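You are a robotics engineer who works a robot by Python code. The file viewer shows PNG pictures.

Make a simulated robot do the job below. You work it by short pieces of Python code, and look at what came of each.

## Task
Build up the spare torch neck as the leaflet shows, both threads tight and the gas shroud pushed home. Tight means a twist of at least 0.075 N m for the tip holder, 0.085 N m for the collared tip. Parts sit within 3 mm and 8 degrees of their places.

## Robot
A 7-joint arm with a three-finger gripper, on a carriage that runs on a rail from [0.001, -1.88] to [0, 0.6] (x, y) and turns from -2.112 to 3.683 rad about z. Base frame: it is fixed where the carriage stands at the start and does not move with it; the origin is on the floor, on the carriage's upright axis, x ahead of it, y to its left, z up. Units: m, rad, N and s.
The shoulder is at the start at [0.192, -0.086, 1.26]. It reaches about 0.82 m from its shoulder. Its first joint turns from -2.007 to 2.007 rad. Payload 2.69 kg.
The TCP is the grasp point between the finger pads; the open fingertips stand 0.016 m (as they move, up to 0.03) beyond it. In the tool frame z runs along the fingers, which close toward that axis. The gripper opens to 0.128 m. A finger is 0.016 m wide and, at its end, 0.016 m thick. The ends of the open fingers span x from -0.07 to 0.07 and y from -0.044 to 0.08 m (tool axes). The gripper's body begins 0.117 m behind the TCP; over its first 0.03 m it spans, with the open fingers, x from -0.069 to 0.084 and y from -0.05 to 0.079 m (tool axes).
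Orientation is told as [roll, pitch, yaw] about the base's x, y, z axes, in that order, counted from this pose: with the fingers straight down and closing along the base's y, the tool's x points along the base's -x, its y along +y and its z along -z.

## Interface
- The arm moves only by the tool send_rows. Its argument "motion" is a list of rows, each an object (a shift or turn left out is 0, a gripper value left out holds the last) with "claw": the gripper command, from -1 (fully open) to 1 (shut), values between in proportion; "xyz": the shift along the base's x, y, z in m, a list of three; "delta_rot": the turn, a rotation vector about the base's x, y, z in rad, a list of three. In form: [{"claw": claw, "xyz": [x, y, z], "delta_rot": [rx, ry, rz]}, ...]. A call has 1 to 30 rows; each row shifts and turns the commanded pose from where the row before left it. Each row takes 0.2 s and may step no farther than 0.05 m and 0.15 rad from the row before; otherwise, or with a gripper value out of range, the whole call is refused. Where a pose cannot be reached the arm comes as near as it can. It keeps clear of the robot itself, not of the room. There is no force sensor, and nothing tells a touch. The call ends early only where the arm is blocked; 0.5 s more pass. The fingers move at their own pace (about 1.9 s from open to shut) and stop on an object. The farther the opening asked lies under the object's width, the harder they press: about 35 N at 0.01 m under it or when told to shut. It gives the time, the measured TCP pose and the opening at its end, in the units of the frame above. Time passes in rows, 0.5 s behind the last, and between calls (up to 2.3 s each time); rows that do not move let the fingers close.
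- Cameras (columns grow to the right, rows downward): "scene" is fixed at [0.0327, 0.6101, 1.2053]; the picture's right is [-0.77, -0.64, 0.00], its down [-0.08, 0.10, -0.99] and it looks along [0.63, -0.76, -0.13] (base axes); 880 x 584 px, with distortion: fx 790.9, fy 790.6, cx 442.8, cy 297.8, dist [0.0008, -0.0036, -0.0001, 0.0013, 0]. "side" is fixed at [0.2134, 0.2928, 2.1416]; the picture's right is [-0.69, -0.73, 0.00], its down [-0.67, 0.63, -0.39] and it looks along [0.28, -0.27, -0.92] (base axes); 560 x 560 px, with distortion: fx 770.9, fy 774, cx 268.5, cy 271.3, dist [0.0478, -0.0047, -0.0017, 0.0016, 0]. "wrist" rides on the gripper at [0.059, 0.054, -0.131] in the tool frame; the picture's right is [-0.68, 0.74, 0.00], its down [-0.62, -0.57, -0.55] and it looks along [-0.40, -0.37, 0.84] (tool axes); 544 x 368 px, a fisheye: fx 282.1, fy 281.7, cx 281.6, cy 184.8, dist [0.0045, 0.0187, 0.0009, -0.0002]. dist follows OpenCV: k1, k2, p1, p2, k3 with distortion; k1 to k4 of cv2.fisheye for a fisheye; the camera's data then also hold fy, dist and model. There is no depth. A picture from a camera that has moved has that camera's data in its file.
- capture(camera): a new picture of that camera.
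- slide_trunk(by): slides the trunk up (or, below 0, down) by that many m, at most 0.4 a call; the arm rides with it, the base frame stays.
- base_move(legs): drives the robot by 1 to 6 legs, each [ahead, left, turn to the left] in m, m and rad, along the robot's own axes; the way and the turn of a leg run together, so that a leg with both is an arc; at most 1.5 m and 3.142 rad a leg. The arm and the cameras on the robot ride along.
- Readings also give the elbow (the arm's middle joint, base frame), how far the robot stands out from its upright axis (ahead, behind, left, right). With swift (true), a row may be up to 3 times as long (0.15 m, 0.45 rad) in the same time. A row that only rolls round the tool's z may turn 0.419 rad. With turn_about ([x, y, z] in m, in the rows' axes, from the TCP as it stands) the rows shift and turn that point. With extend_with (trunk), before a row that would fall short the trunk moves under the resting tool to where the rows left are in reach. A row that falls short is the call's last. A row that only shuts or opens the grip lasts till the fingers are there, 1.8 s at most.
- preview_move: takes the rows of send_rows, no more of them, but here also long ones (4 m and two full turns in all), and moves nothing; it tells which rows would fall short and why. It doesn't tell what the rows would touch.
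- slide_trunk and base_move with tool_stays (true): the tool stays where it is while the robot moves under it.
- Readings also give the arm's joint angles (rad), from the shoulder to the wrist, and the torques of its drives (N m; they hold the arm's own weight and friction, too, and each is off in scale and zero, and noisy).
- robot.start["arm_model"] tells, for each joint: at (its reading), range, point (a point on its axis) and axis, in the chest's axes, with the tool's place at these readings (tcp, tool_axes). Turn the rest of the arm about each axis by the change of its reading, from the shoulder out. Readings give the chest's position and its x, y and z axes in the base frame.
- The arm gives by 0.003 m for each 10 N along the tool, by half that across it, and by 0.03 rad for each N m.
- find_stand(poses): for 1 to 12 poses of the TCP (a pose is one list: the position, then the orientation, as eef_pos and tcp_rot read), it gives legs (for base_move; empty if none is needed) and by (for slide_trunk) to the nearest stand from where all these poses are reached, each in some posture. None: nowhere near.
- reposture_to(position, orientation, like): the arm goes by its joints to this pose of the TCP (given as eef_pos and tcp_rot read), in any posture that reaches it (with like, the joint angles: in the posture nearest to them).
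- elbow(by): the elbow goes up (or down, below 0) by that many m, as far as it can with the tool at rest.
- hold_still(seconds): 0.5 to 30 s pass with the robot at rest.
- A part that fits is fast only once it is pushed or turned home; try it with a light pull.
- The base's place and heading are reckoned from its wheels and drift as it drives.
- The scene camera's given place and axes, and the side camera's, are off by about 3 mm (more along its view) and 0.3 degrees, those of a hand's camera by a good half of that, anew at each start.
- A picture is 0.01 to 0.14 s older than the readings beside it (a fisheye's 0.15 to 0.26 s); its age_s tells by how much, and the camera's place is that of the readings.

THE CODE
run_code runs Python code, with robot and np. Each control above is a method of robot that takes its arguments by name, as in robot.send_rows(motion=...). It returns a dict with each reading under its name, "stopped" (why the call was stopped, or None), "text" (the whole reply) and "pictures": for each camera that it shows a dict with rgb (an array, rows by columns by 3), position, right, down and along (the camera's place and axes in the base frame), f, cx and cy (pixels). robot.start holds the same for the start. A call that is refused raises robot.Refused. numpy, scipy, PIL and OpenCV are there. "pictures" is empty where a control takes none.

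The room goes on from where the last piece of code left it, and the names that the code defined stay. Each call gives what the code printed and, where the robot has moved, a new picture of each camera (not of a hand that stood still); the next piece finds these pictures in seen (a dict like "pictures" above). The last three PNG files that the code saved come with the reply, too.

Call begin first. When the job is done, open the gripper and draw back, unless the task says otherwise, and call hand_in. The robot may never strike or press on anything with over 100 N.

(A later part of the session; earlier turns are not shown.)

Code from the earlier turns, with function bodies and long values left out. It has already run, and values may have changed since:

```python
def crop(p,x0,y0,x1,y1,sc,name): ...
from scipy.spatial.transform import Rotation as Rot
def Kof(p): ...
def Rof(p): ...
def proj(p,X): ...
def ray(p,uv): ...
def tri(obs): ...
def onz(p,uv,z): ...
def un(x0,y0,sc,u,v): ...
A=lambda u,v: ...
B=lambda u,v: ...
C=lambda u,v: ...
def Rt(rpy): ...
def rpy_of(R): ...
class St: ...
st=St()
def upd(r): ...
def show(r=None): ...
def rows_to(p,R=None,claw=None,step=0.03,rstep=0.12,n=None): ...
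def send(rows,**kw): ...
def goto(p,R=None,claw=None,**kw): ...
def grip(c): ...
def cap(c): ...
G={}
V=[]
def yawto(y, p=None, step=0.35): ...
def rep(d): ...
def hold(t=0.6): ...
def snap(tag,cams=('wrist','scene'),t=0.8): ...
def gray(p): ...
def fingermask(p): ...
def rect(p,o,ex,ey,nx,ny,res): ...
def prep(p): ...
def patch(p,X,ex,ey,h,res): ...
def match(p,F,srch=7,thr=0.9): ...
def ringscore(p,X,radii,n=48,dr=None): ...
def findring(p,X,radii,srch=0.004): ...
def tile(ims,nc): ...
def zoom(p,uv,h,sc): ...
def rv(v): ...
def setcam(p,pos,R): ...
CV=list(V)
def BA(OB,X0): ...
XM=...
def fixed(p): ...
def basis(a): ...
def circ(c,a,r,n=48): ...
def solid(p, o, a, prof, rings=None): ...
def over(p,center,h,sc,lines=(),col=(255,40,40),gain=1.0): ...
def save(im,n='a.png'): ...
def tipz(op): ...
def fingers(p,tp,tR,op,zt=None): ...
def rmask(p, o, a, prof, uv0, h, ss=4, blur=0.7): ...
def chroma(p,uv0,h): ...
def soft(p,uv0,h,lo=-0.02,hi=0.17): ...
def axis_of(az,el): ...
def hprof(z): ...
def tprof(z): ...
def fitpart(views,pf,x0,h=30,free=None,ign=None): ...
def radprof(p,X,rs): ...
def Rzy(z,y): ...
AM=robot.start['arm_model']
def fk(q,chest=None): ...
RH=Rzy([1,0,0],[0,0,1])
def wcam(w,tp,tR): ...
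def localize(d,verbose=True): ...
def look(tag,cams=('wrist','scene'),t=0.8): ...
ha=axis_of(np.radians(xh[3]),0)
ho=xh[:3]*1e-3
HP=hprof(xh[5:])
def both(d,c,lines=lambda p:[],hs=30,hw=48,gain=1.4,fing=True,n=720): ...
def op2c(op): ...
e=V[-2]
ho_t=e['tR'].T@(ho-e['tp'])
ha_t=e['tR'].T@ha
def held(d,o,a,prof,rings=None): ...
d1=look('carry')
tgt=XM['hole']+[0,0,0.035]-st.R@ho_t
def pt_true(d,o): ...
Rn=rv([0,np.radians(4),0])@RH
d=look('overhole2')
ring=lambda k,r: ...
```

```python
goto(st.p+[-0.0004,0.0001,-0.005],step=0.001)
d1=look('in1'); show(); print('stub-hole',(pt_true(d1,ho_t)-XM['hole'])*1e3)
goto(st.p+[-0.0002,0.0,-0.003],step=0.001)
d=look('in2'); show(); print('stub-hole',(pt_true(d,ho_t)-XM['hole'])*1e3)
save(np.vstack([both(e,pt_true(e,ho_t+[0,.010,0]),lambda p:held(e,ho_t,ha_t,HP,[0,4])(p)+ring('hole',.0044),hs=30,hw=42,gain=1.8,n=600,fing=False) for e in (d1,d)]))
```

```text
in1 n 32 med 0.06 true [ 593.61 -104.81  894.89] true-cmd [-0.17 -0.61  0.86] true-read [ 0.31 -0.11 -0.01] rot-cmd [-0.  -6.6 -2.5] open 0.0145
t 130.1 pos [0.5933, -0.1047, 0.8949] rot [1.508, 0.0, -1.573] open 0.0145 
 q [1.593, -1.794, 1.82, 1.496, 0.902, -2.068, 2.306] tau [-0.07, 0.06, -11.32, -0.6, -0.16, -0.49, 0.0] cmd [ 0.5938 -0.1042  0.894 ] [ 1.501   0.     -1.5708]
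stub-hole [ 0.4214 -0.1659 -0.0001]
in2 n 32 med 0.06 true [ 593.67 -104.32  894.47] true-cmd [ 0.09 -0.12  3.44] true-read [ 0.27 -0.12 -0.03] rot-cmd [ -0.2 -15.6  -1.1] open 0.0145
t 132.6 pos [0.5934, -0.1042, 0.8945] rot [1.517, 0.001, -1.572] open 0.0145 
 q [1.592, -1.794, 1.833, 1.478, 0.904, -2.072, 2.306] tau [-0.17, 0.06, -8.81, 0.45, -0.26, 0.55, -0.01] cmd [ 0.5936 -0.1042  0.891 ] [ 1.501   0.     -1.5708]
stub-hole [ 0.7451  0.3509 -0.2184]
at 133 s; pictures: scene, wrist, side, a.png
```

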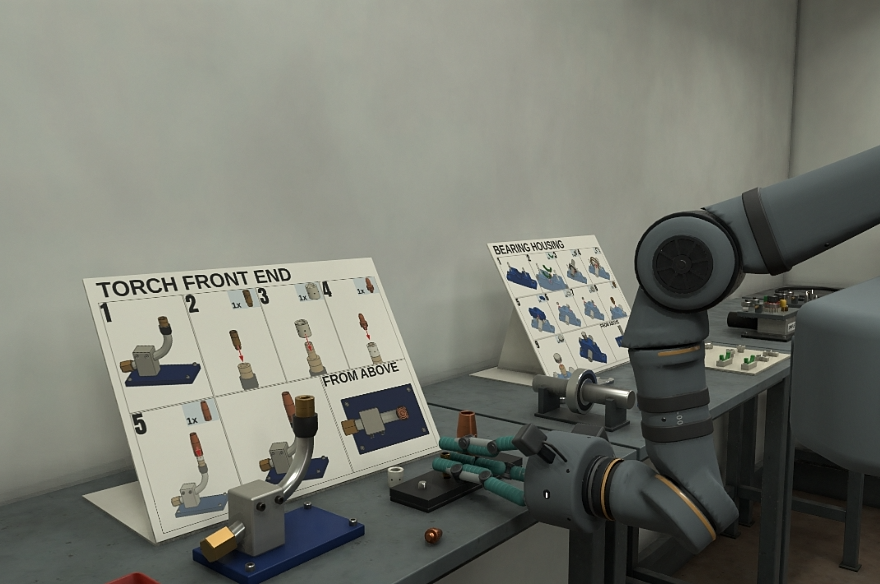

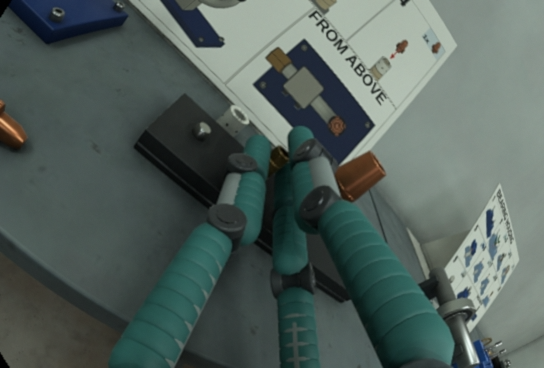

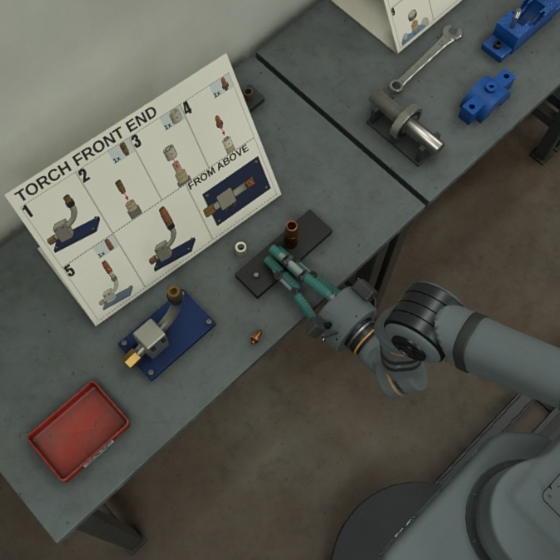

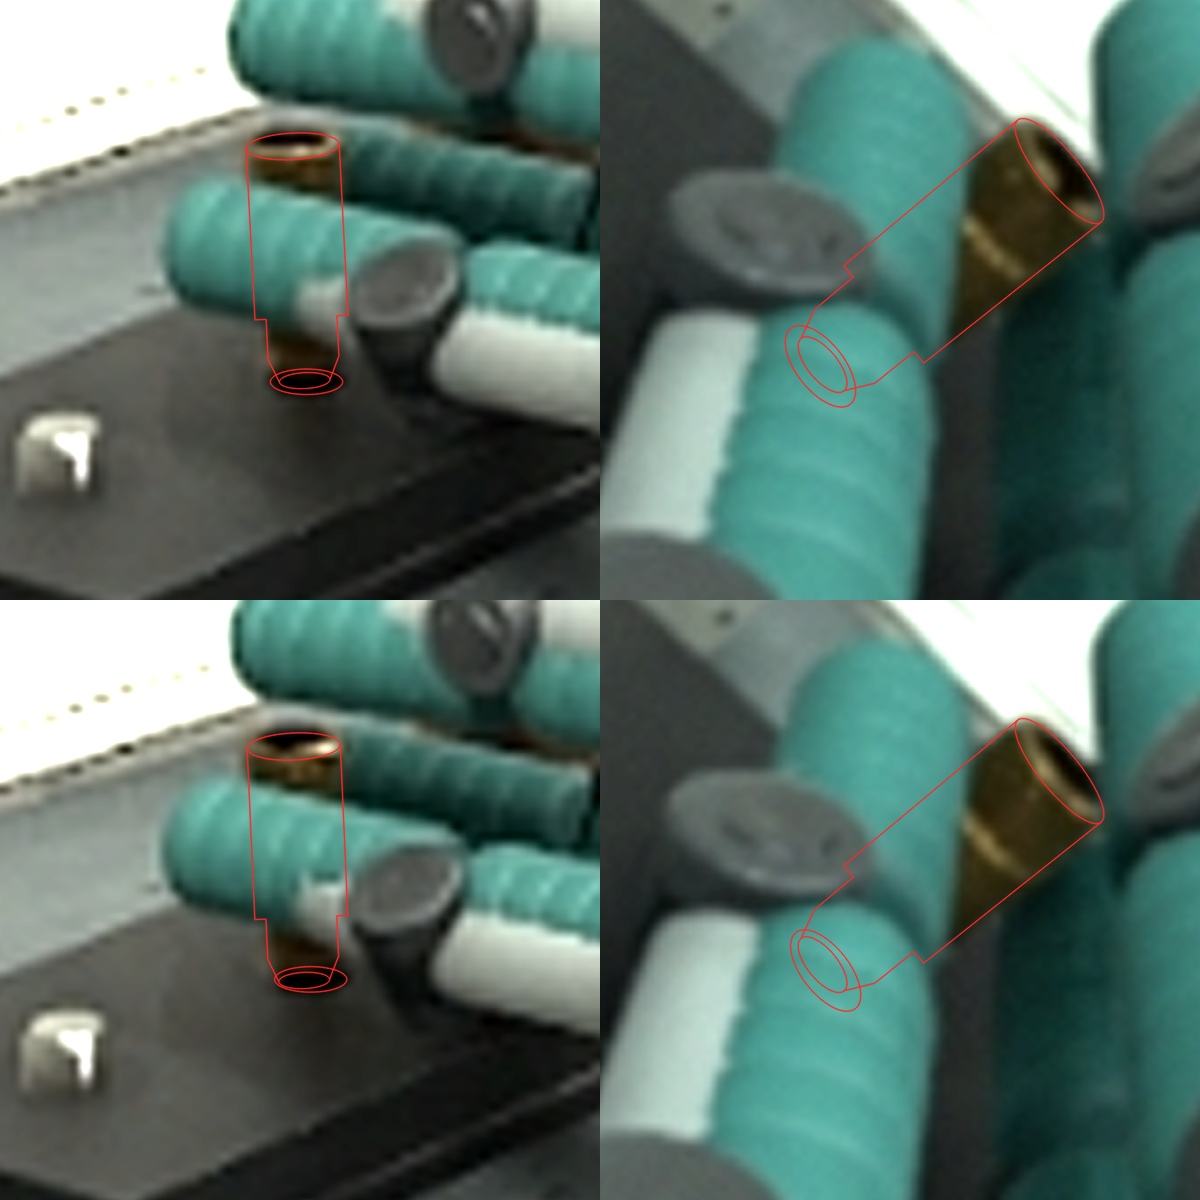

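```python
goto(st.p+[0,0,0.006],step=0.002)
def jac(q,chest=None):
    T=np.eye(4); A=[];Pp=[]
    for j in range(7):
        a=np.array(AM['axis'][j]);a/=np.linalg.norm(a);pt=np.array(AM['point'][j]);R=rv(a*(q[j]-AM['at'][j]))
        Pp.append(T[:3,:3]@pt+T[:3,3]);A.append(T[:3,:3]@a); M=np.eye(4);M[:3,:3]=R;M[:3,3]=pt-R@pt;T=T@M
    return np.array(A),np.array(Pp)+np.array(st.r['chest position'] if chest is None else chest)
def taus(n=6): return np.mean([hold(0.5)['joint torques'] for i in range(n)],0)
t_free=taus(); print(t_free)
for e in(V[-2],V[-1]):
    A_,P_=jac(e['r']['joint angles'],e['r']['chest position']); dt=np.array(e['r']['joint torques'])-t_free; print(dt)
    for x in(0.505,0.54,0.58,0.615):
        J=np.cross(A_,np.array([x,-0.104,0.868])-P_); w=1/np.array([.15,.2,.2,.15,.07,.06,.03])
        F,rs_,*_=np.linalg.lstsq(J*w[:,None],-dt*w,rcond=None); print(x,F,rs_,-J@F)
crop(V[-1]['scene'],420,430,560,530,9,'a.png')
```

```text
[  0.21     0.2667 -13.5617  -1.5583   0.1183  -1.4717   0.0017]
[-0.28   -0.2067  2.2417  0.9583 -0.2783  0.9817 -0.0017]
0.505 [-2.5183 -0.4926  8.168 ] [15.5673] [-0.4811 -0.0877  2.6971  0.7637 -0.1447  0.8824  0.0104]
0.54 [-2.438  -0.4913  7.2108] [8.7897] [-0.4894 -0.1085  2.543   0.8594 -0.164   0.9192  0.0096]
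0.58 [-2.3009 -0.4778  6.3036] [5.1471] [-0.4878 -0.1284  2.4025  0.9491 -0.1817  0.9434  0.0084]
0.615 [-2.1748 -0.4599  5.6536] [3.866] [-0.4815 -0.1418  2.3042  1.0128 -0.1939  0.9558  0.0071]
[-0.38   -0.2067  4.7517  2.0083 -0.3783  2.0217 -0.0117]
0.505 [-4.9454 -0.4293 16.5019] [44.2495] [-0.7043  0.0704  5.543   1.6503 -0.1807  1.8528  0.0076]
0.54 [-4.6585 -0.4789 14.4738] [21.8817] [-0.7134  0.016   5.2292  1.8513 -0.2115  1.9221  0.0089]
0.58 [-4.2803 -0.501  12.5852] [11.6626] [-0.7049 -0.0349  4.9469  2.036  -0.2397  1.9665  0.0091]
0.615 [-3.9613 -0.5013 11.2477] [9.4946] [-0.6895 -0.0695  4.7515  2.1656 -0.259   1.9886  0.0087]
at 139 s; pictures: scene, wrist, side, a.png
```

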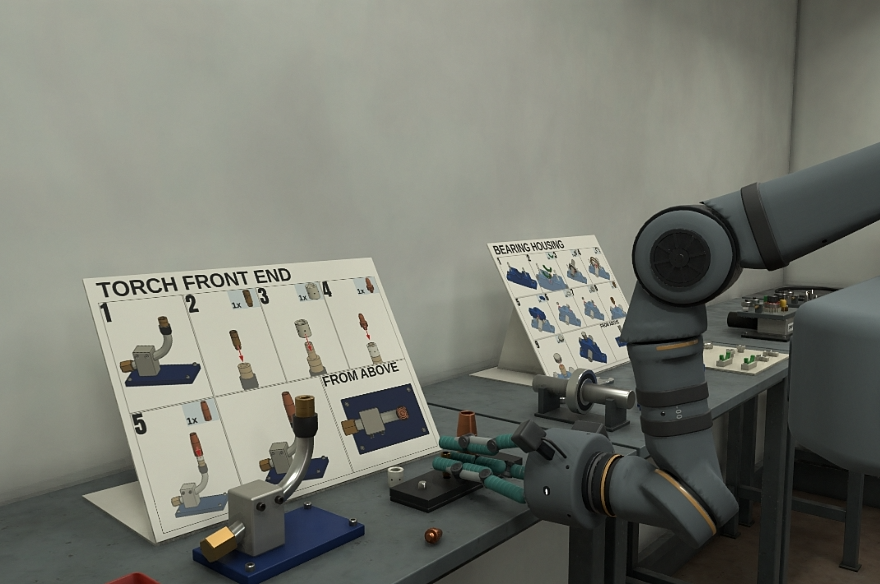

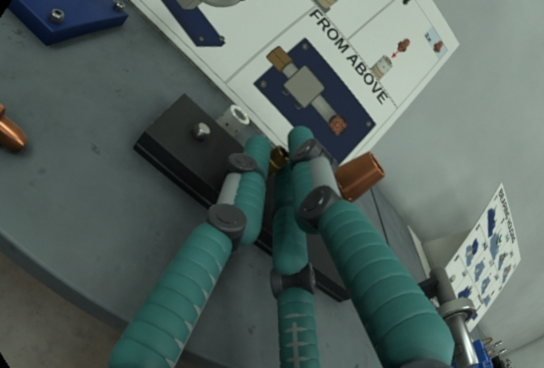

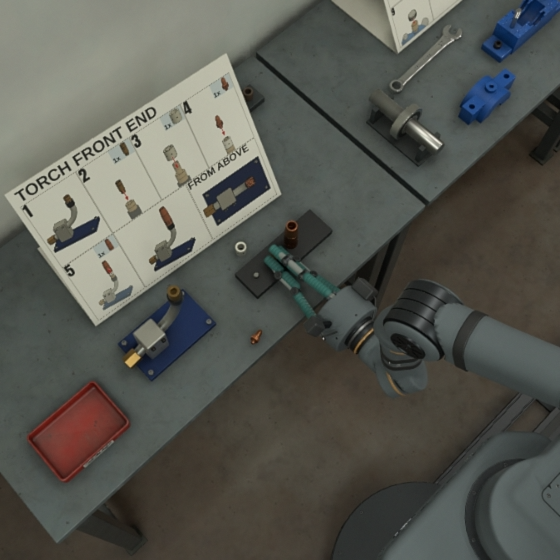

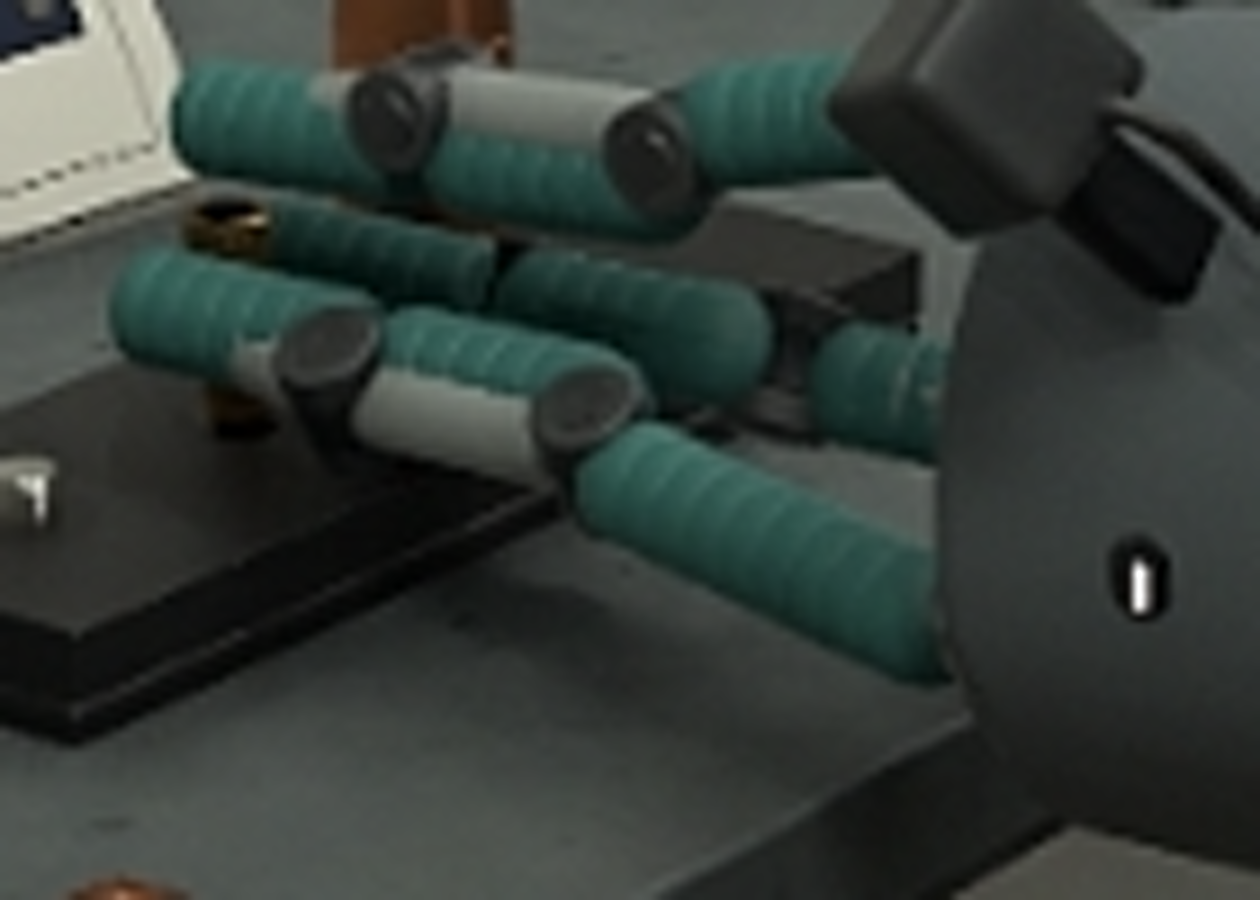

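```python
def knuckles(p,tp,tR,op,rho=0.008,rk=0.008,hl=0.010,back=0.039):
    r=op/2+0.008+rho; out=[]
    for an in(90,210,330):
        e=np.array([np.cos(np.radians(an)),np.sin(np.radians(an)),0]); t=np.array([-e[1],e[0],0])
        c=tp+tR@(r*e+[0,0,tipz(op)-back]); out+=solid(p,c,tR@t,[(-hl,rk),(hl,rk)])
    return out
ims=[]
r,p,w=G[0.5]; p=fixed(p); tp=np.array(r['eef_pos']); tR=Rt(r['tcp_rot'])
ims.append(over(p,tp+[0,0,0.01],50,7,knuckles(p,tp,tR,r['opening']),gain=1.5))
e=CV[10]; p=fixed(e['scene']); ims.append(over(p,e['tp']+[0,0,0.01],50,7,knuckles(p,e['tp'],e['tR'],e['open']),gain=1.5))
e=V[-1]; p=e['S']
bd=[np.array([[0.5835,-0.033,0.8656],[0.5855,-0.222,0.8656]])]
ims.append(over(p,e['tp'],35,10,knuckles(p,e['tp'],e['tR'],e['open'])+bd,gain=2.2))
ims.append(over(p,e['tp'],35,10,gain=3))
save(tile(ims,2))
```

```text
at 139 s; pictures: a.png
```

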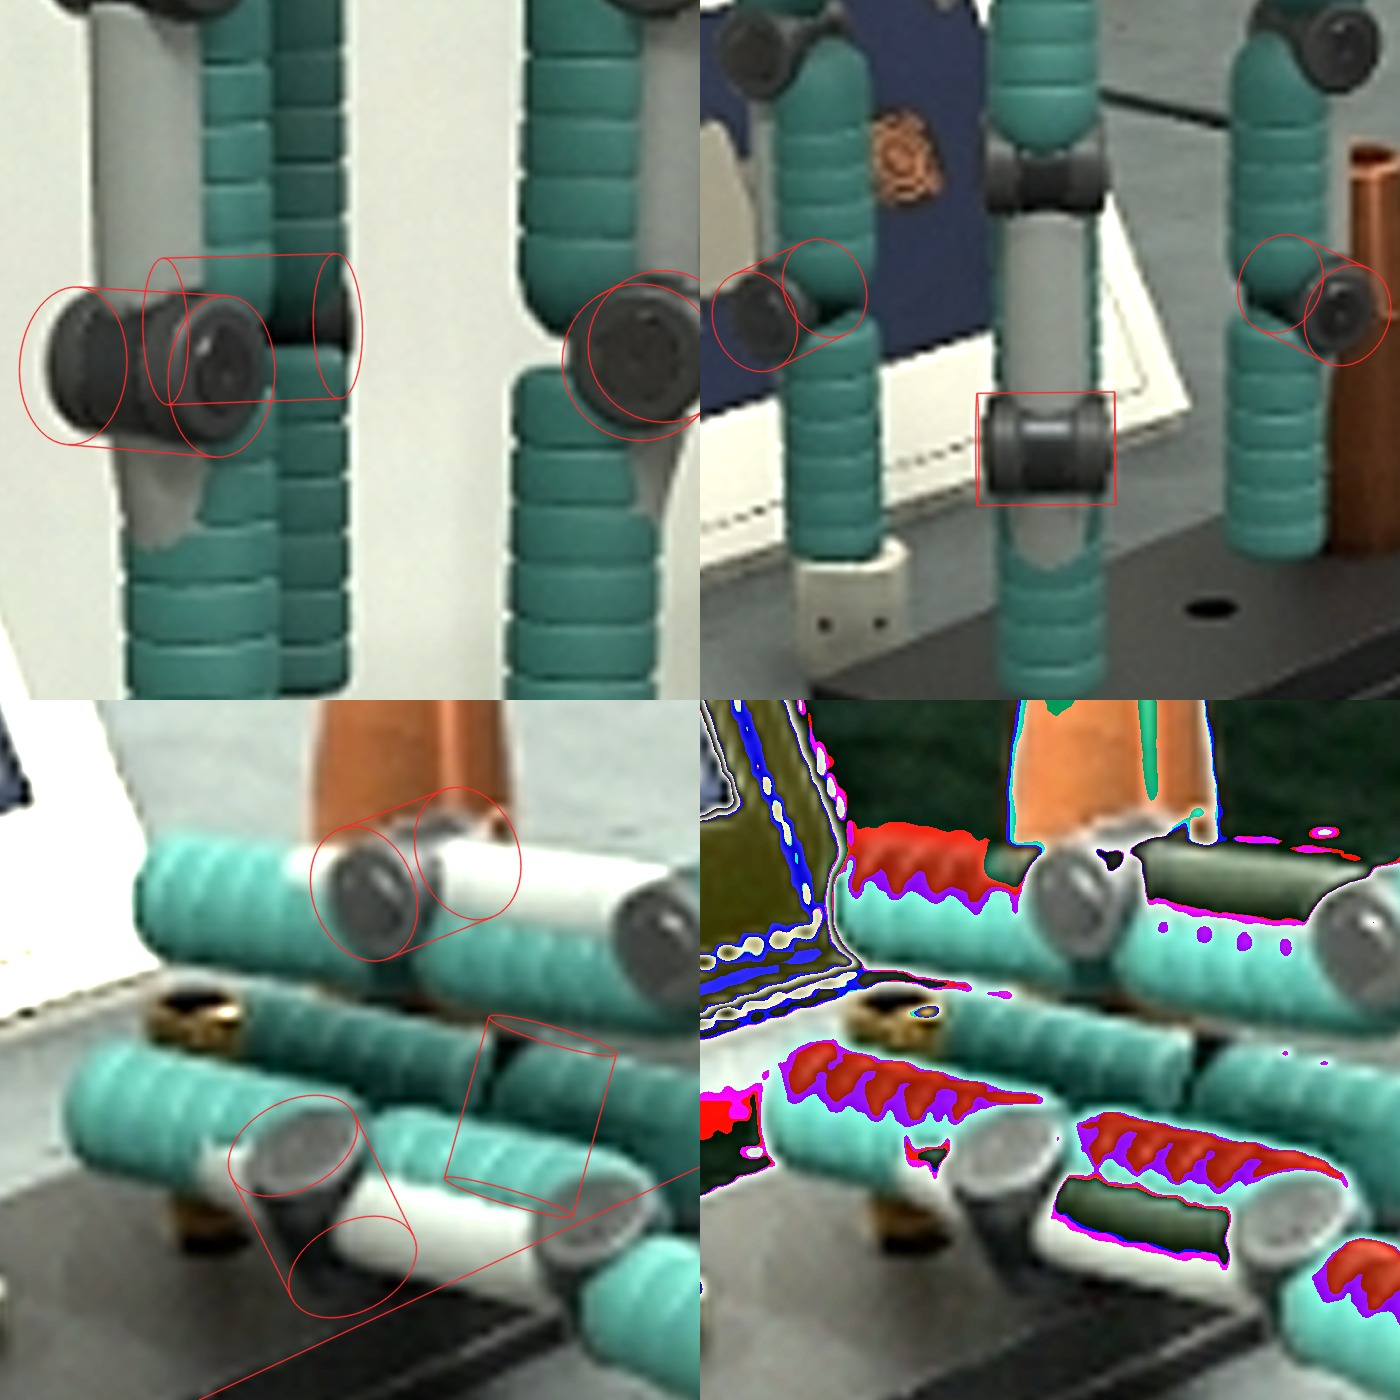

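```python
ho_t=np.array([0.0,-0.0278,0.0237]); ha_t=np.array([0,1.,0])
def servo(o,target,tol=0.00015,n=4,tag='sv',axes=(1,1,1)):
    for i in range(n):
        d=localize(snap(tag,('wrist','scene'),0.5),verbose=False); e=(np.array(target)-pt_true(d,o))*axes
        print('  err',(e*1e3).round(2),'tau',d['r']['joint torques'])
        if np.linalg.norm(e[:2])<tol and abs(e[2])<0.0006: break
        if i<n-1: goto(st.p+e,n=2)
    return d
Rn=rv([0,np.radians(2.5),0])@RH
goto(XM['hole']+[0.0003,0.0006,0.003]-Rn@ho_t,Rn,n=4)
d=servo(ho_t,XM['hole']+[0,0,0.0012])
for i in range(2):
    goto(st.p+[0,0,-0.0012],n=2); d=localize(snap('pr',t=0.5),verbose=False); print('stub-hole',(pt_true(d,ho_t)-XM['hole'])*1e3,d['r']['joint torques'])
save(both(d,pt_true(d,ho_t+[0,.010,0]),lambda p:held(d,ho_t,ha_t,HP,[0,4])(p)+ring('hole',.0044),hs=24,hw=42,gain=1.8,fing=False))
```

```text
err [ 0.85  0.22 -0.8 ] tau [0.28, 0.33, -13.87, -1.64, 0.11, -1.46, -0.02]
  err [ 0.05 -0.54  0.25] tau [0.47, 0.39, -13.48, -1.7, 0.09, -1.46, -0.01]
  err [-0.58  0.21  0.3 ] tau [0.21, 0.31, -13.59, -1.59, 0.1, -1.46, 0.02]
  err [ 0.2   0.94 -0.68] tau [0.17, 0.36, -13.62, -1.49, 0.09, -1.45, -0.01]
stub-hole [-0.1851 -0.8713  0.7597] [0.24, 0.15, -13.57, -1.65, 0.12, -1.47, 0.01]
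stub-hole [-0.2849 -0.974  -0.1028] [0.44, 0.35, -13.18, -1.43, 0.12, -1.39, 0.0]
at 152 s; pictures: scene, wrist, side, a.png
```

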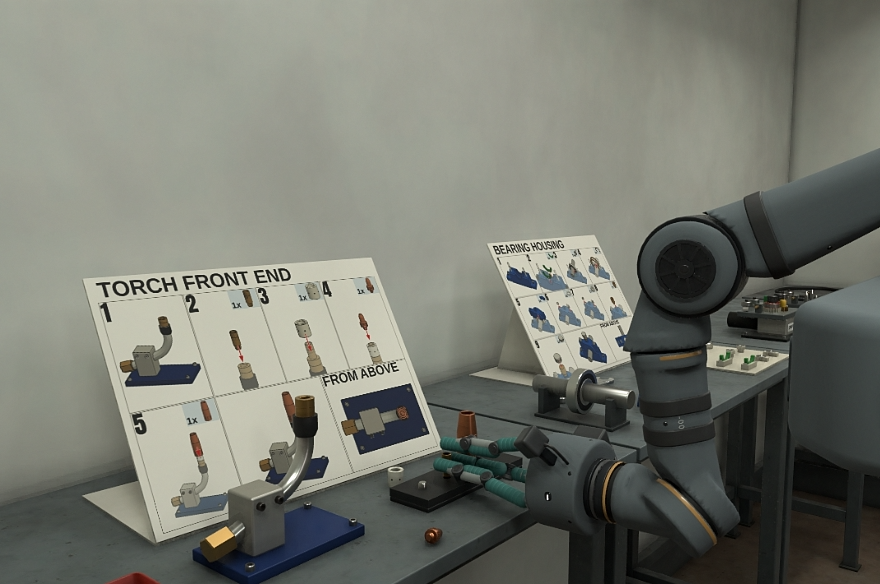

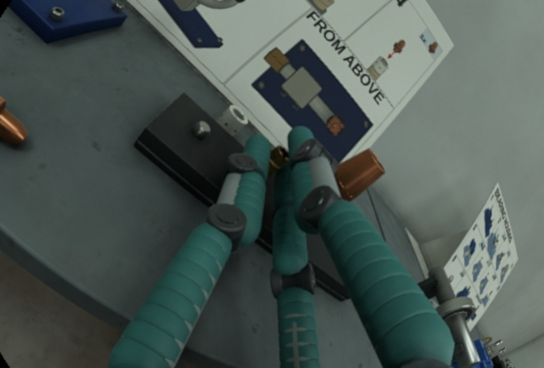

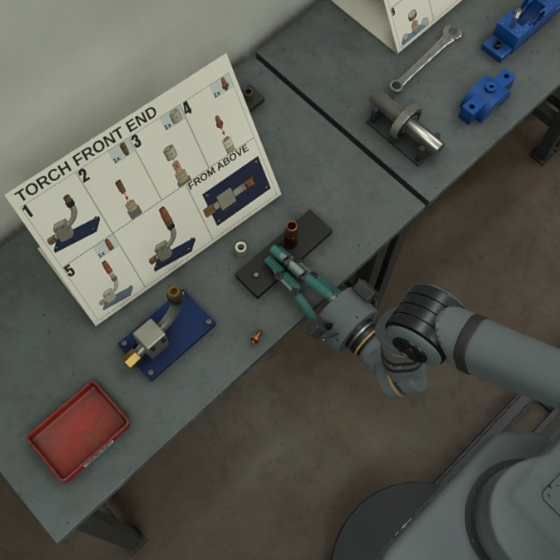

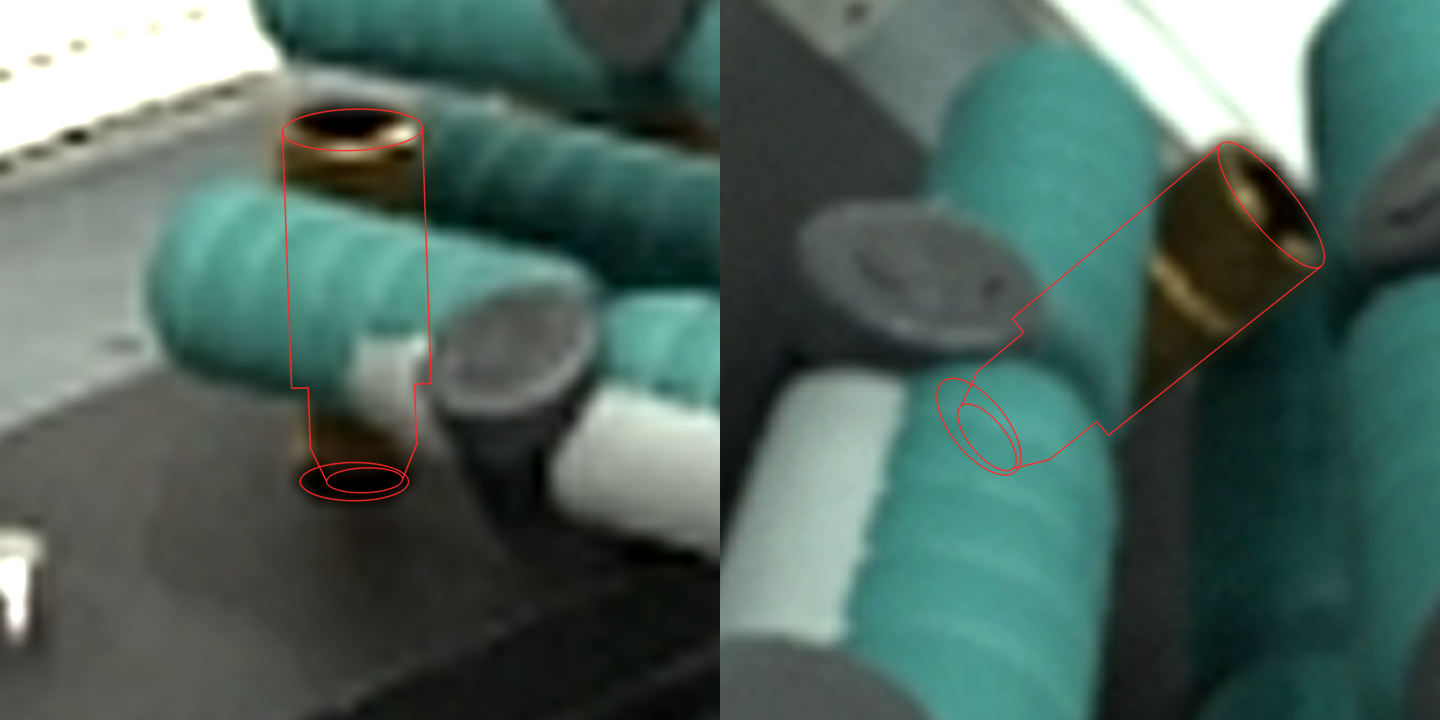

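```python
c0=st.p+np.array([0.0,0.0007,-0.0010])
goto(c0,n=3)
done=False
for k,rad in enumerate([0.0004,0.0007,0.001,0.0013]):
    for half in(0,1):
        rows=[];p=st.p.copy()
        for a in np.arange(1,7)*np.pi/6+half*np.pi:
            q=c0+rad*np.array([np.cos(a),np.sin(a),0]); rows.append({'xyz':(q-p).tolist()}); p=q
        send(rows); d=localize(snap('sp',t=0.5),verbose=False); e=(pt_true(d,ho_t)-XM['hole'])*1e3
        print(rad,half,'stub-hole',e.round(2),d['r']['joint torques'])
        if e[2]<-0.7: done=True;break
    if done: break
save(both(d,pt_true(d,ho_t+[0,.010,0]),lambda p:held(d,ho_t,ha_t,HP,[0,4])(p)+ring('hole',.0044),hs=24,hw=42,gain=1.8,fing=False))
```

```text
0.0004 0 stub-hole [-0.71  0.11 -0.81] [0.03, 0.08, -12.73, -1.21, -0.28, -1.0, 0.01]
at 157 s; pictures: scene, wrist, side, a.png
```

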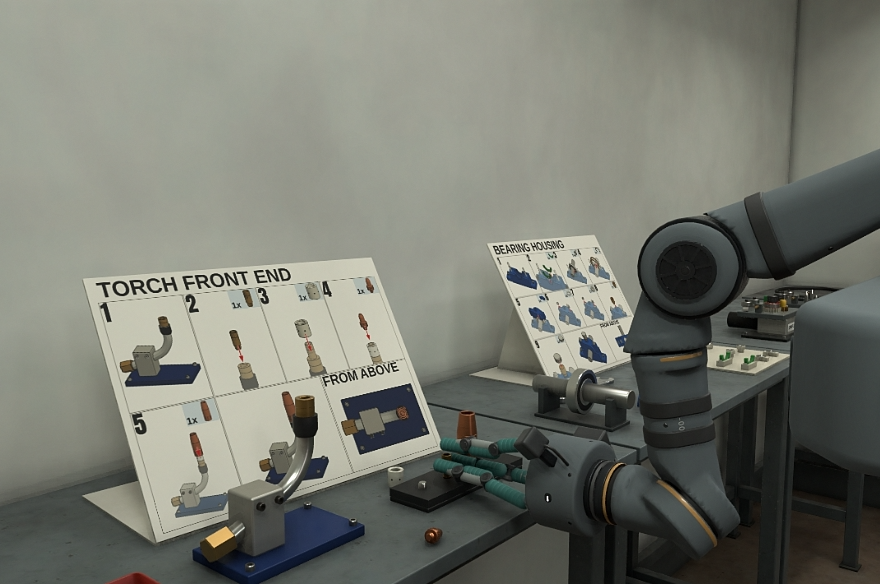

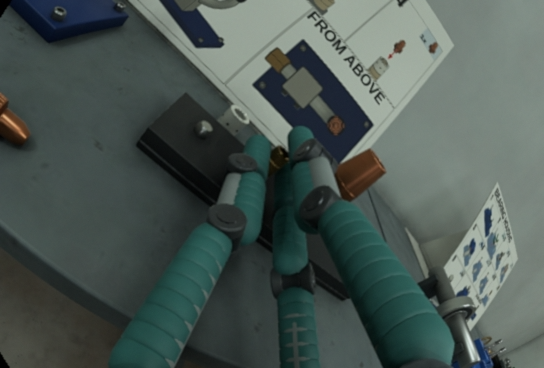

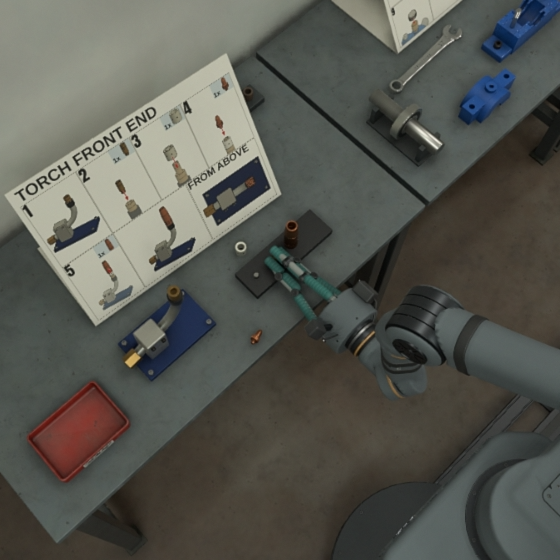

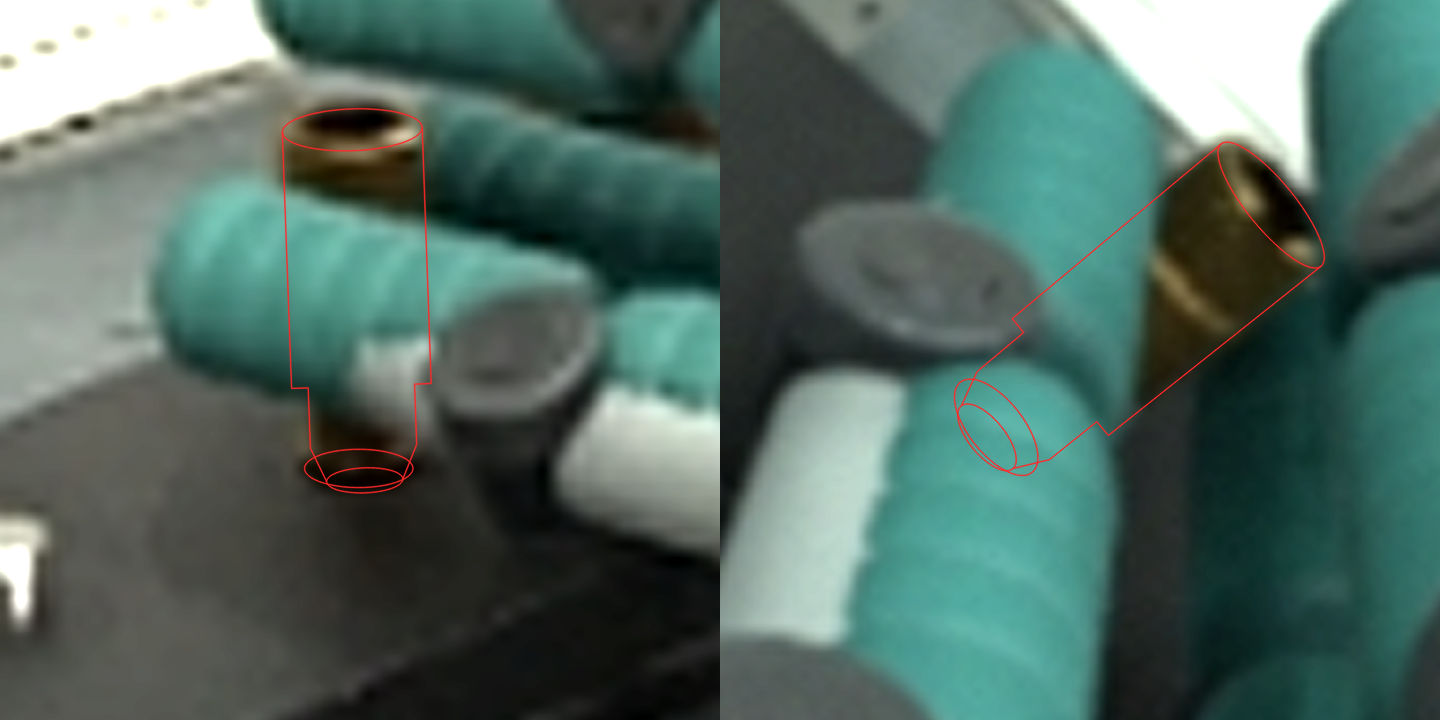

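```python
def force(r,t0,pt):
    A_,P_=jac(r['joint angles'],r['chest position']); dt=np.array(r['joint torques'])-t0
    J=np.cross(A_,np.array(pt)-P_); w=1/np.array([.15,.2,.2,.15,.07,.06,.03])
    return np.linalg.lstsq(J*w[:,None],-dt*w,rcond=None)[0]
print(force(d['r'],t_free,XM['hole']))
for k in range(4):
    c0=c0+[-0.0002,0,-0.0005]; rad=0.0007
    rows=[];p=st.p.copy()
    for a in np.arange(1,9)*np.pi/4:
        q=c0+rad*np.array([np.cos(a),np.sin(a),0]); rows.append({'xyz':(q-p).tolist()}); p=q
    rows.append({'xyz':(c0-p).tolist()})
    send(rows); d=localize(snap('sp',t=0.5),verbose=False); e=(pt_true(d,ho_t)-XM['hole'])*1e3; F=force(d['r'],t_free,XM['hole'])
    print('stub-hole',e.round(2),'F',F.round(1),d['r']['joint torques'])
    if F[2]>6: break
save(both(d,pt_true(d,ho_t+[0,.010,0]),lambda p:held(d,ho_t,ha_t,HP,[0,4])(p)+ring('hole',.0044),hs=24,hw=42,gain=1.8,fing=False))
```

```text
[-1.7076 -0.6284  2.9885]
stub-hole [-0.45  0.14 -1.01] F [-2.9 -1.3  4.5] [-0.47, -0.16, -12.29, -1.21, -0.51, -0.87, 0.03]
stub-hole [ 0.1   0.26 -1.3 ] F [-3.1 -1.5  6.1] [-0.5, -0.48, -11.46, -0.83, -0.56, -0.56, 0.03]
at 164 s; pictures: scene, wrist, side, a.png
```

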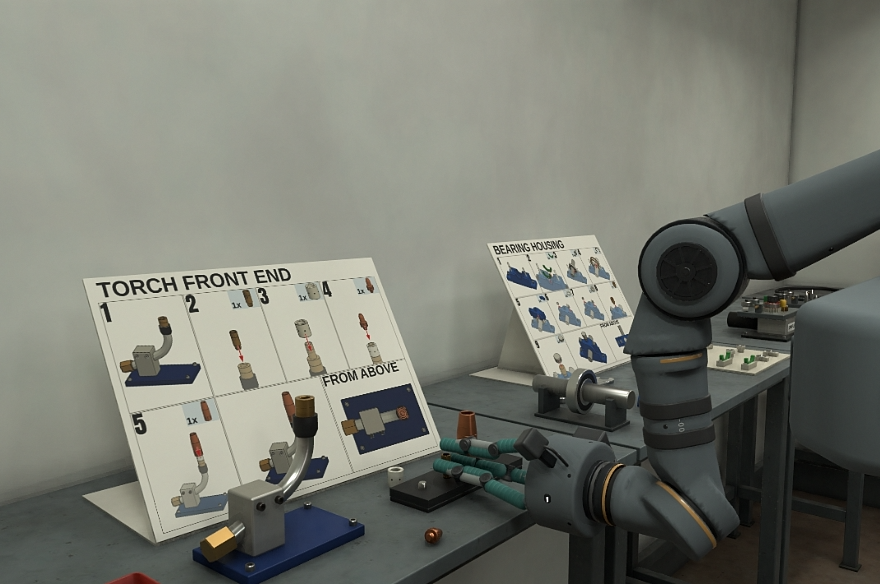

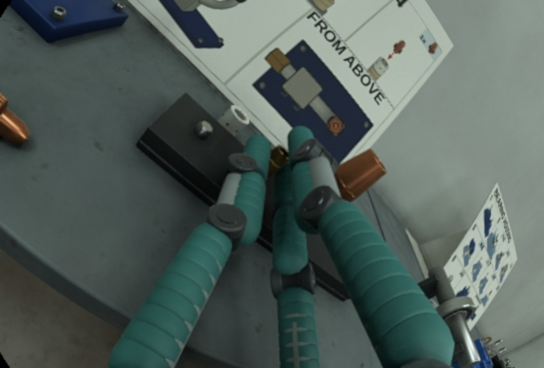

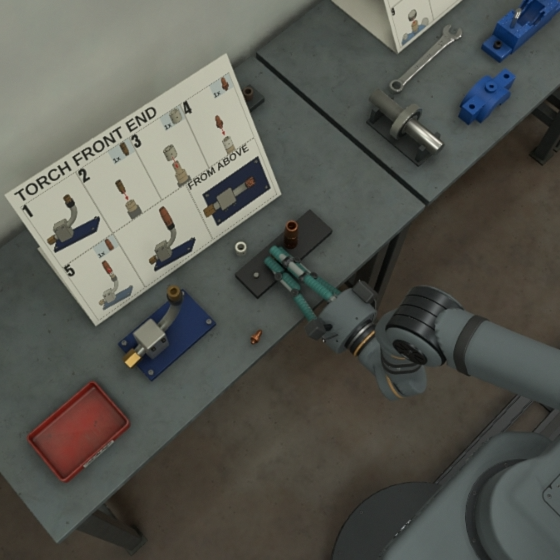

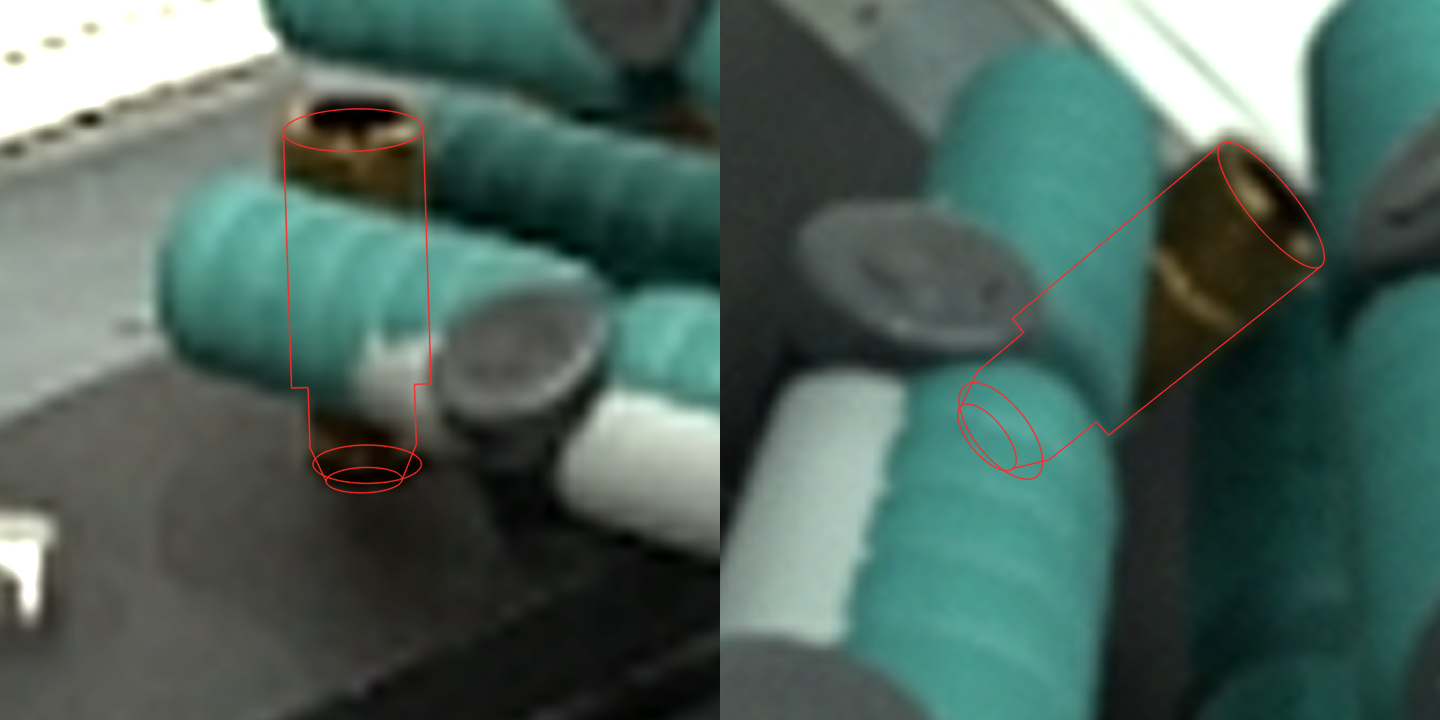

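```python
goto(st.p+[0,0,0.012],step=0.003); goto(st.p+[0,0,0.07],step=0.012)
C0=np.array([0.60,-0.09,1.08])
IH=[]
for az in(0,-35,35):
    R=rv([0,0,np.radians(az)])@RH
    goto(C0-R@ho_t,R,step=0.015,rstep=0.08); d=look('ih%d'%az); IH.append(d); print(d['r']['joint angles'])
save(tile([over(e['S'],pt_true(e,ho_t+[0,.012,0]),20,12,held(e,ho_t,ha_t,HP,[0,4])(e['S']),gain=1.3) for e in IH]+[over(e['S'],pt_true(e,ho_t+[0,.012,0]),20,12,gain=1.3) for e in IH],3))
```

```text
ih0 n 57 med 0.08 true [ 575.41  -89.   1107.38] true-cmd [-0.89  1.   -0.42] true-read [0.01 1.1  0.58] rot-cmd [ 0.6 -3.5 -0.6] open 0.0145
[1.744, -1.988, 1.267, 2.08, 1.037, -2.217, 2.41]
ih-35 n 53 med 0.07 true [ 580.    -76.27 1107.37] true-cmd [-0.59  0.13 -0.43] true-read [-1.7   0.43  0.17] rot-cmd [ 4.6  0.2 -3.5] open 0.0145
[1.297, -2.054, 1.312, 1.737, 1.977, -1.883, 2.084]
ih35 n 48 med 0.11 true [ 579.94 -104.44 1107.37] true-cmd [-0.65 -0.84 -0.43] true-read [-0.76 -0.14 -0.03] rot-cmd [ 3.  -1.2 -4.7] open 0.0145
[1.429, -1.045, 1.326, 1.957, -0.321, -2.026, 2.131]
at 182 s; pictures: scene, wrist, side, a.png
```

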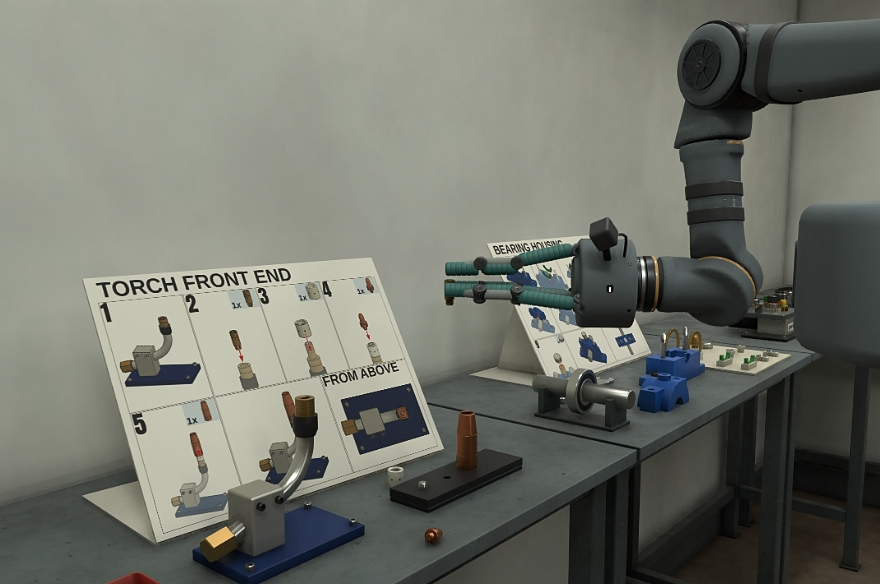

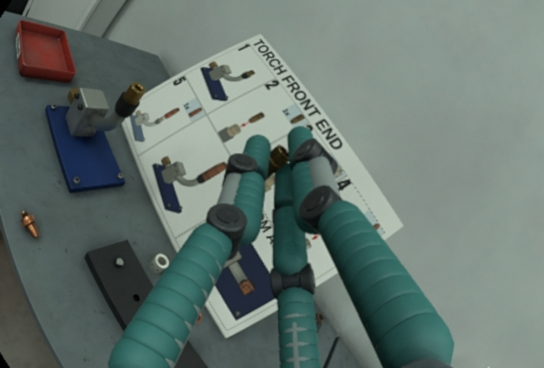

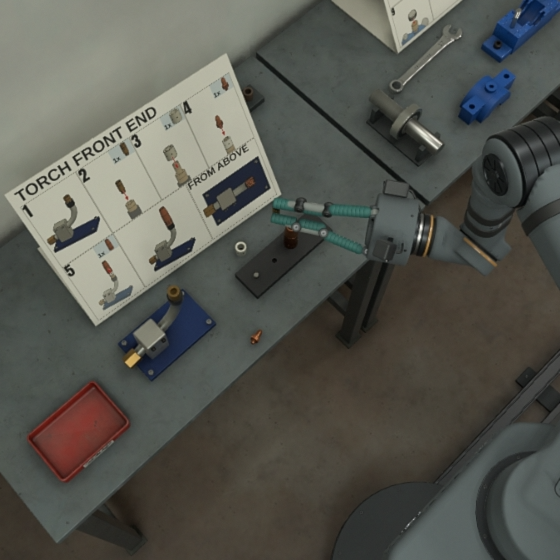

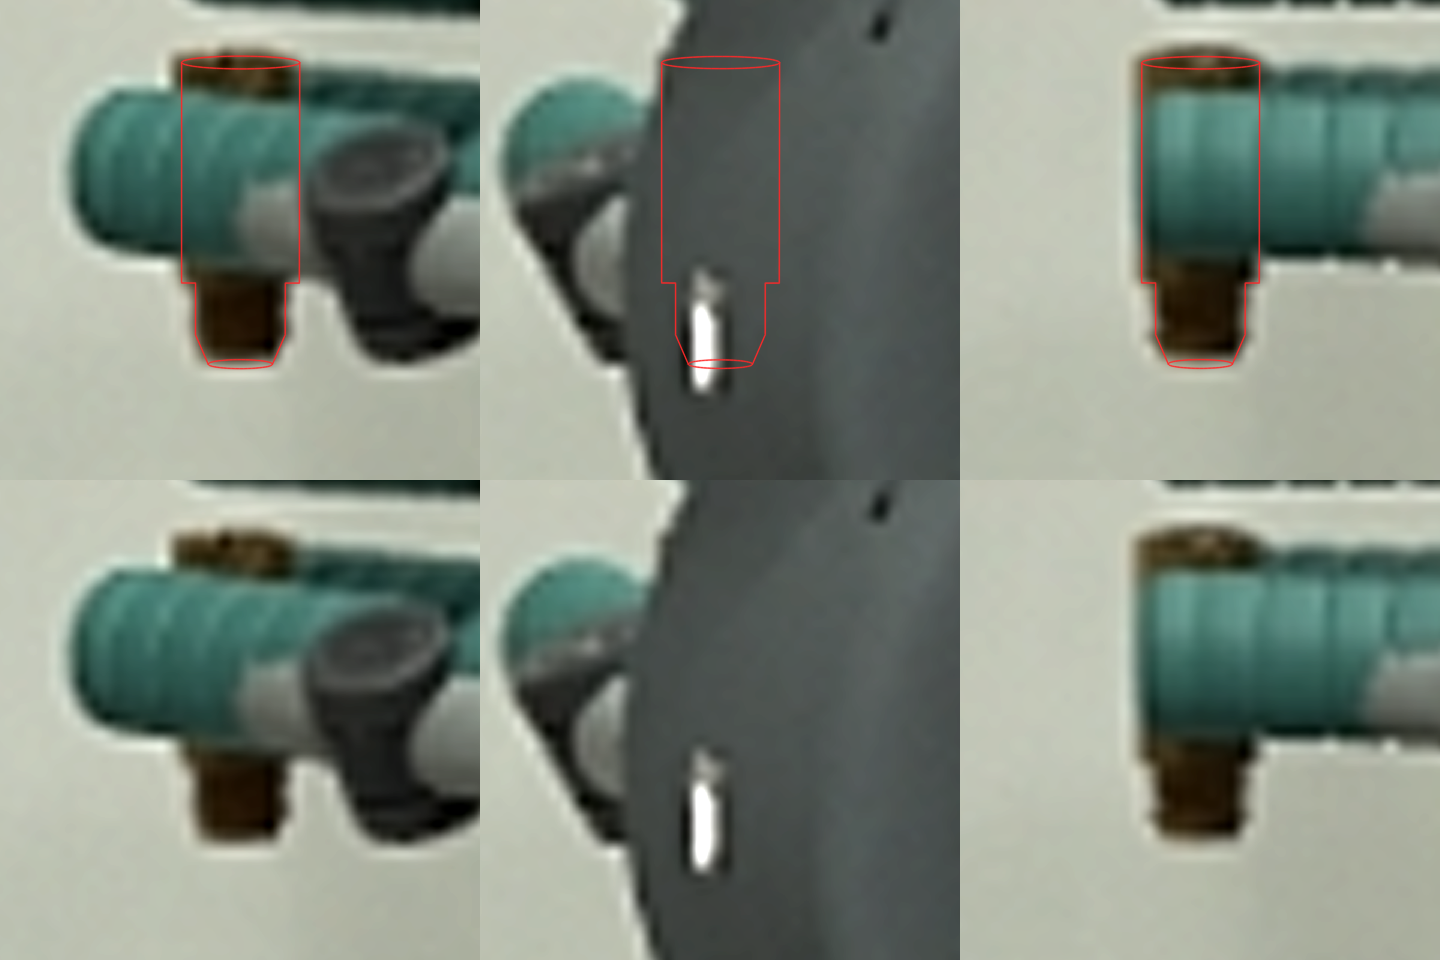

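```python
ho_t=np.array([0.0,-0.0271,0.0237]); ha_t=np.array([0,1.,0.015]); ha_t/=np.linalg.norm(ha_t)
HP=[(s_*1e-3,r*1e-3) for s_,r in[(0,3.8),(1.2,4.45),(7.8,4.45),(7.81,5.6),(29.3,5.6)]]
NK=XM['neck'].copy()
def Rlev(az,tilt=0): return rv([0,0,np.radians(az)])@rv([0,np.radians(tilt),0])@RH
def plan(poses):
    rows=[];p,R=st.p.copy(),st.R.copy()
    for q,Q in poses:
        rows.append({'xyz':(q-p).tolist(),'delta_rot':Rot.from_matrix(Q@R.T).as_rotvec().tolist()});p,R=q,Q
    return rows
poses=[(NK+[0,0,0.05]-Rlev(65)@ho_t,Rlev(65))]+[(NK-Rlev(a)@ho_t,Rlev(a)) for a in range(65,-91,-10)]
print(robot.preview_move(motion=plan(poses))['text'])
```

```text
would fall short: row 16, 17 (row 16: the arm can't take that pose from this posture; short by 0.004 m and 0.122 rad; no clear posture reaches the last pose from here; it does with the tool turned by [0.367, 0.035, 0.367] rad about the base axes; with extend_with the robot looks for a place from which the rows are in reach)
at 185 s; pictures: scene, wrist, side
```

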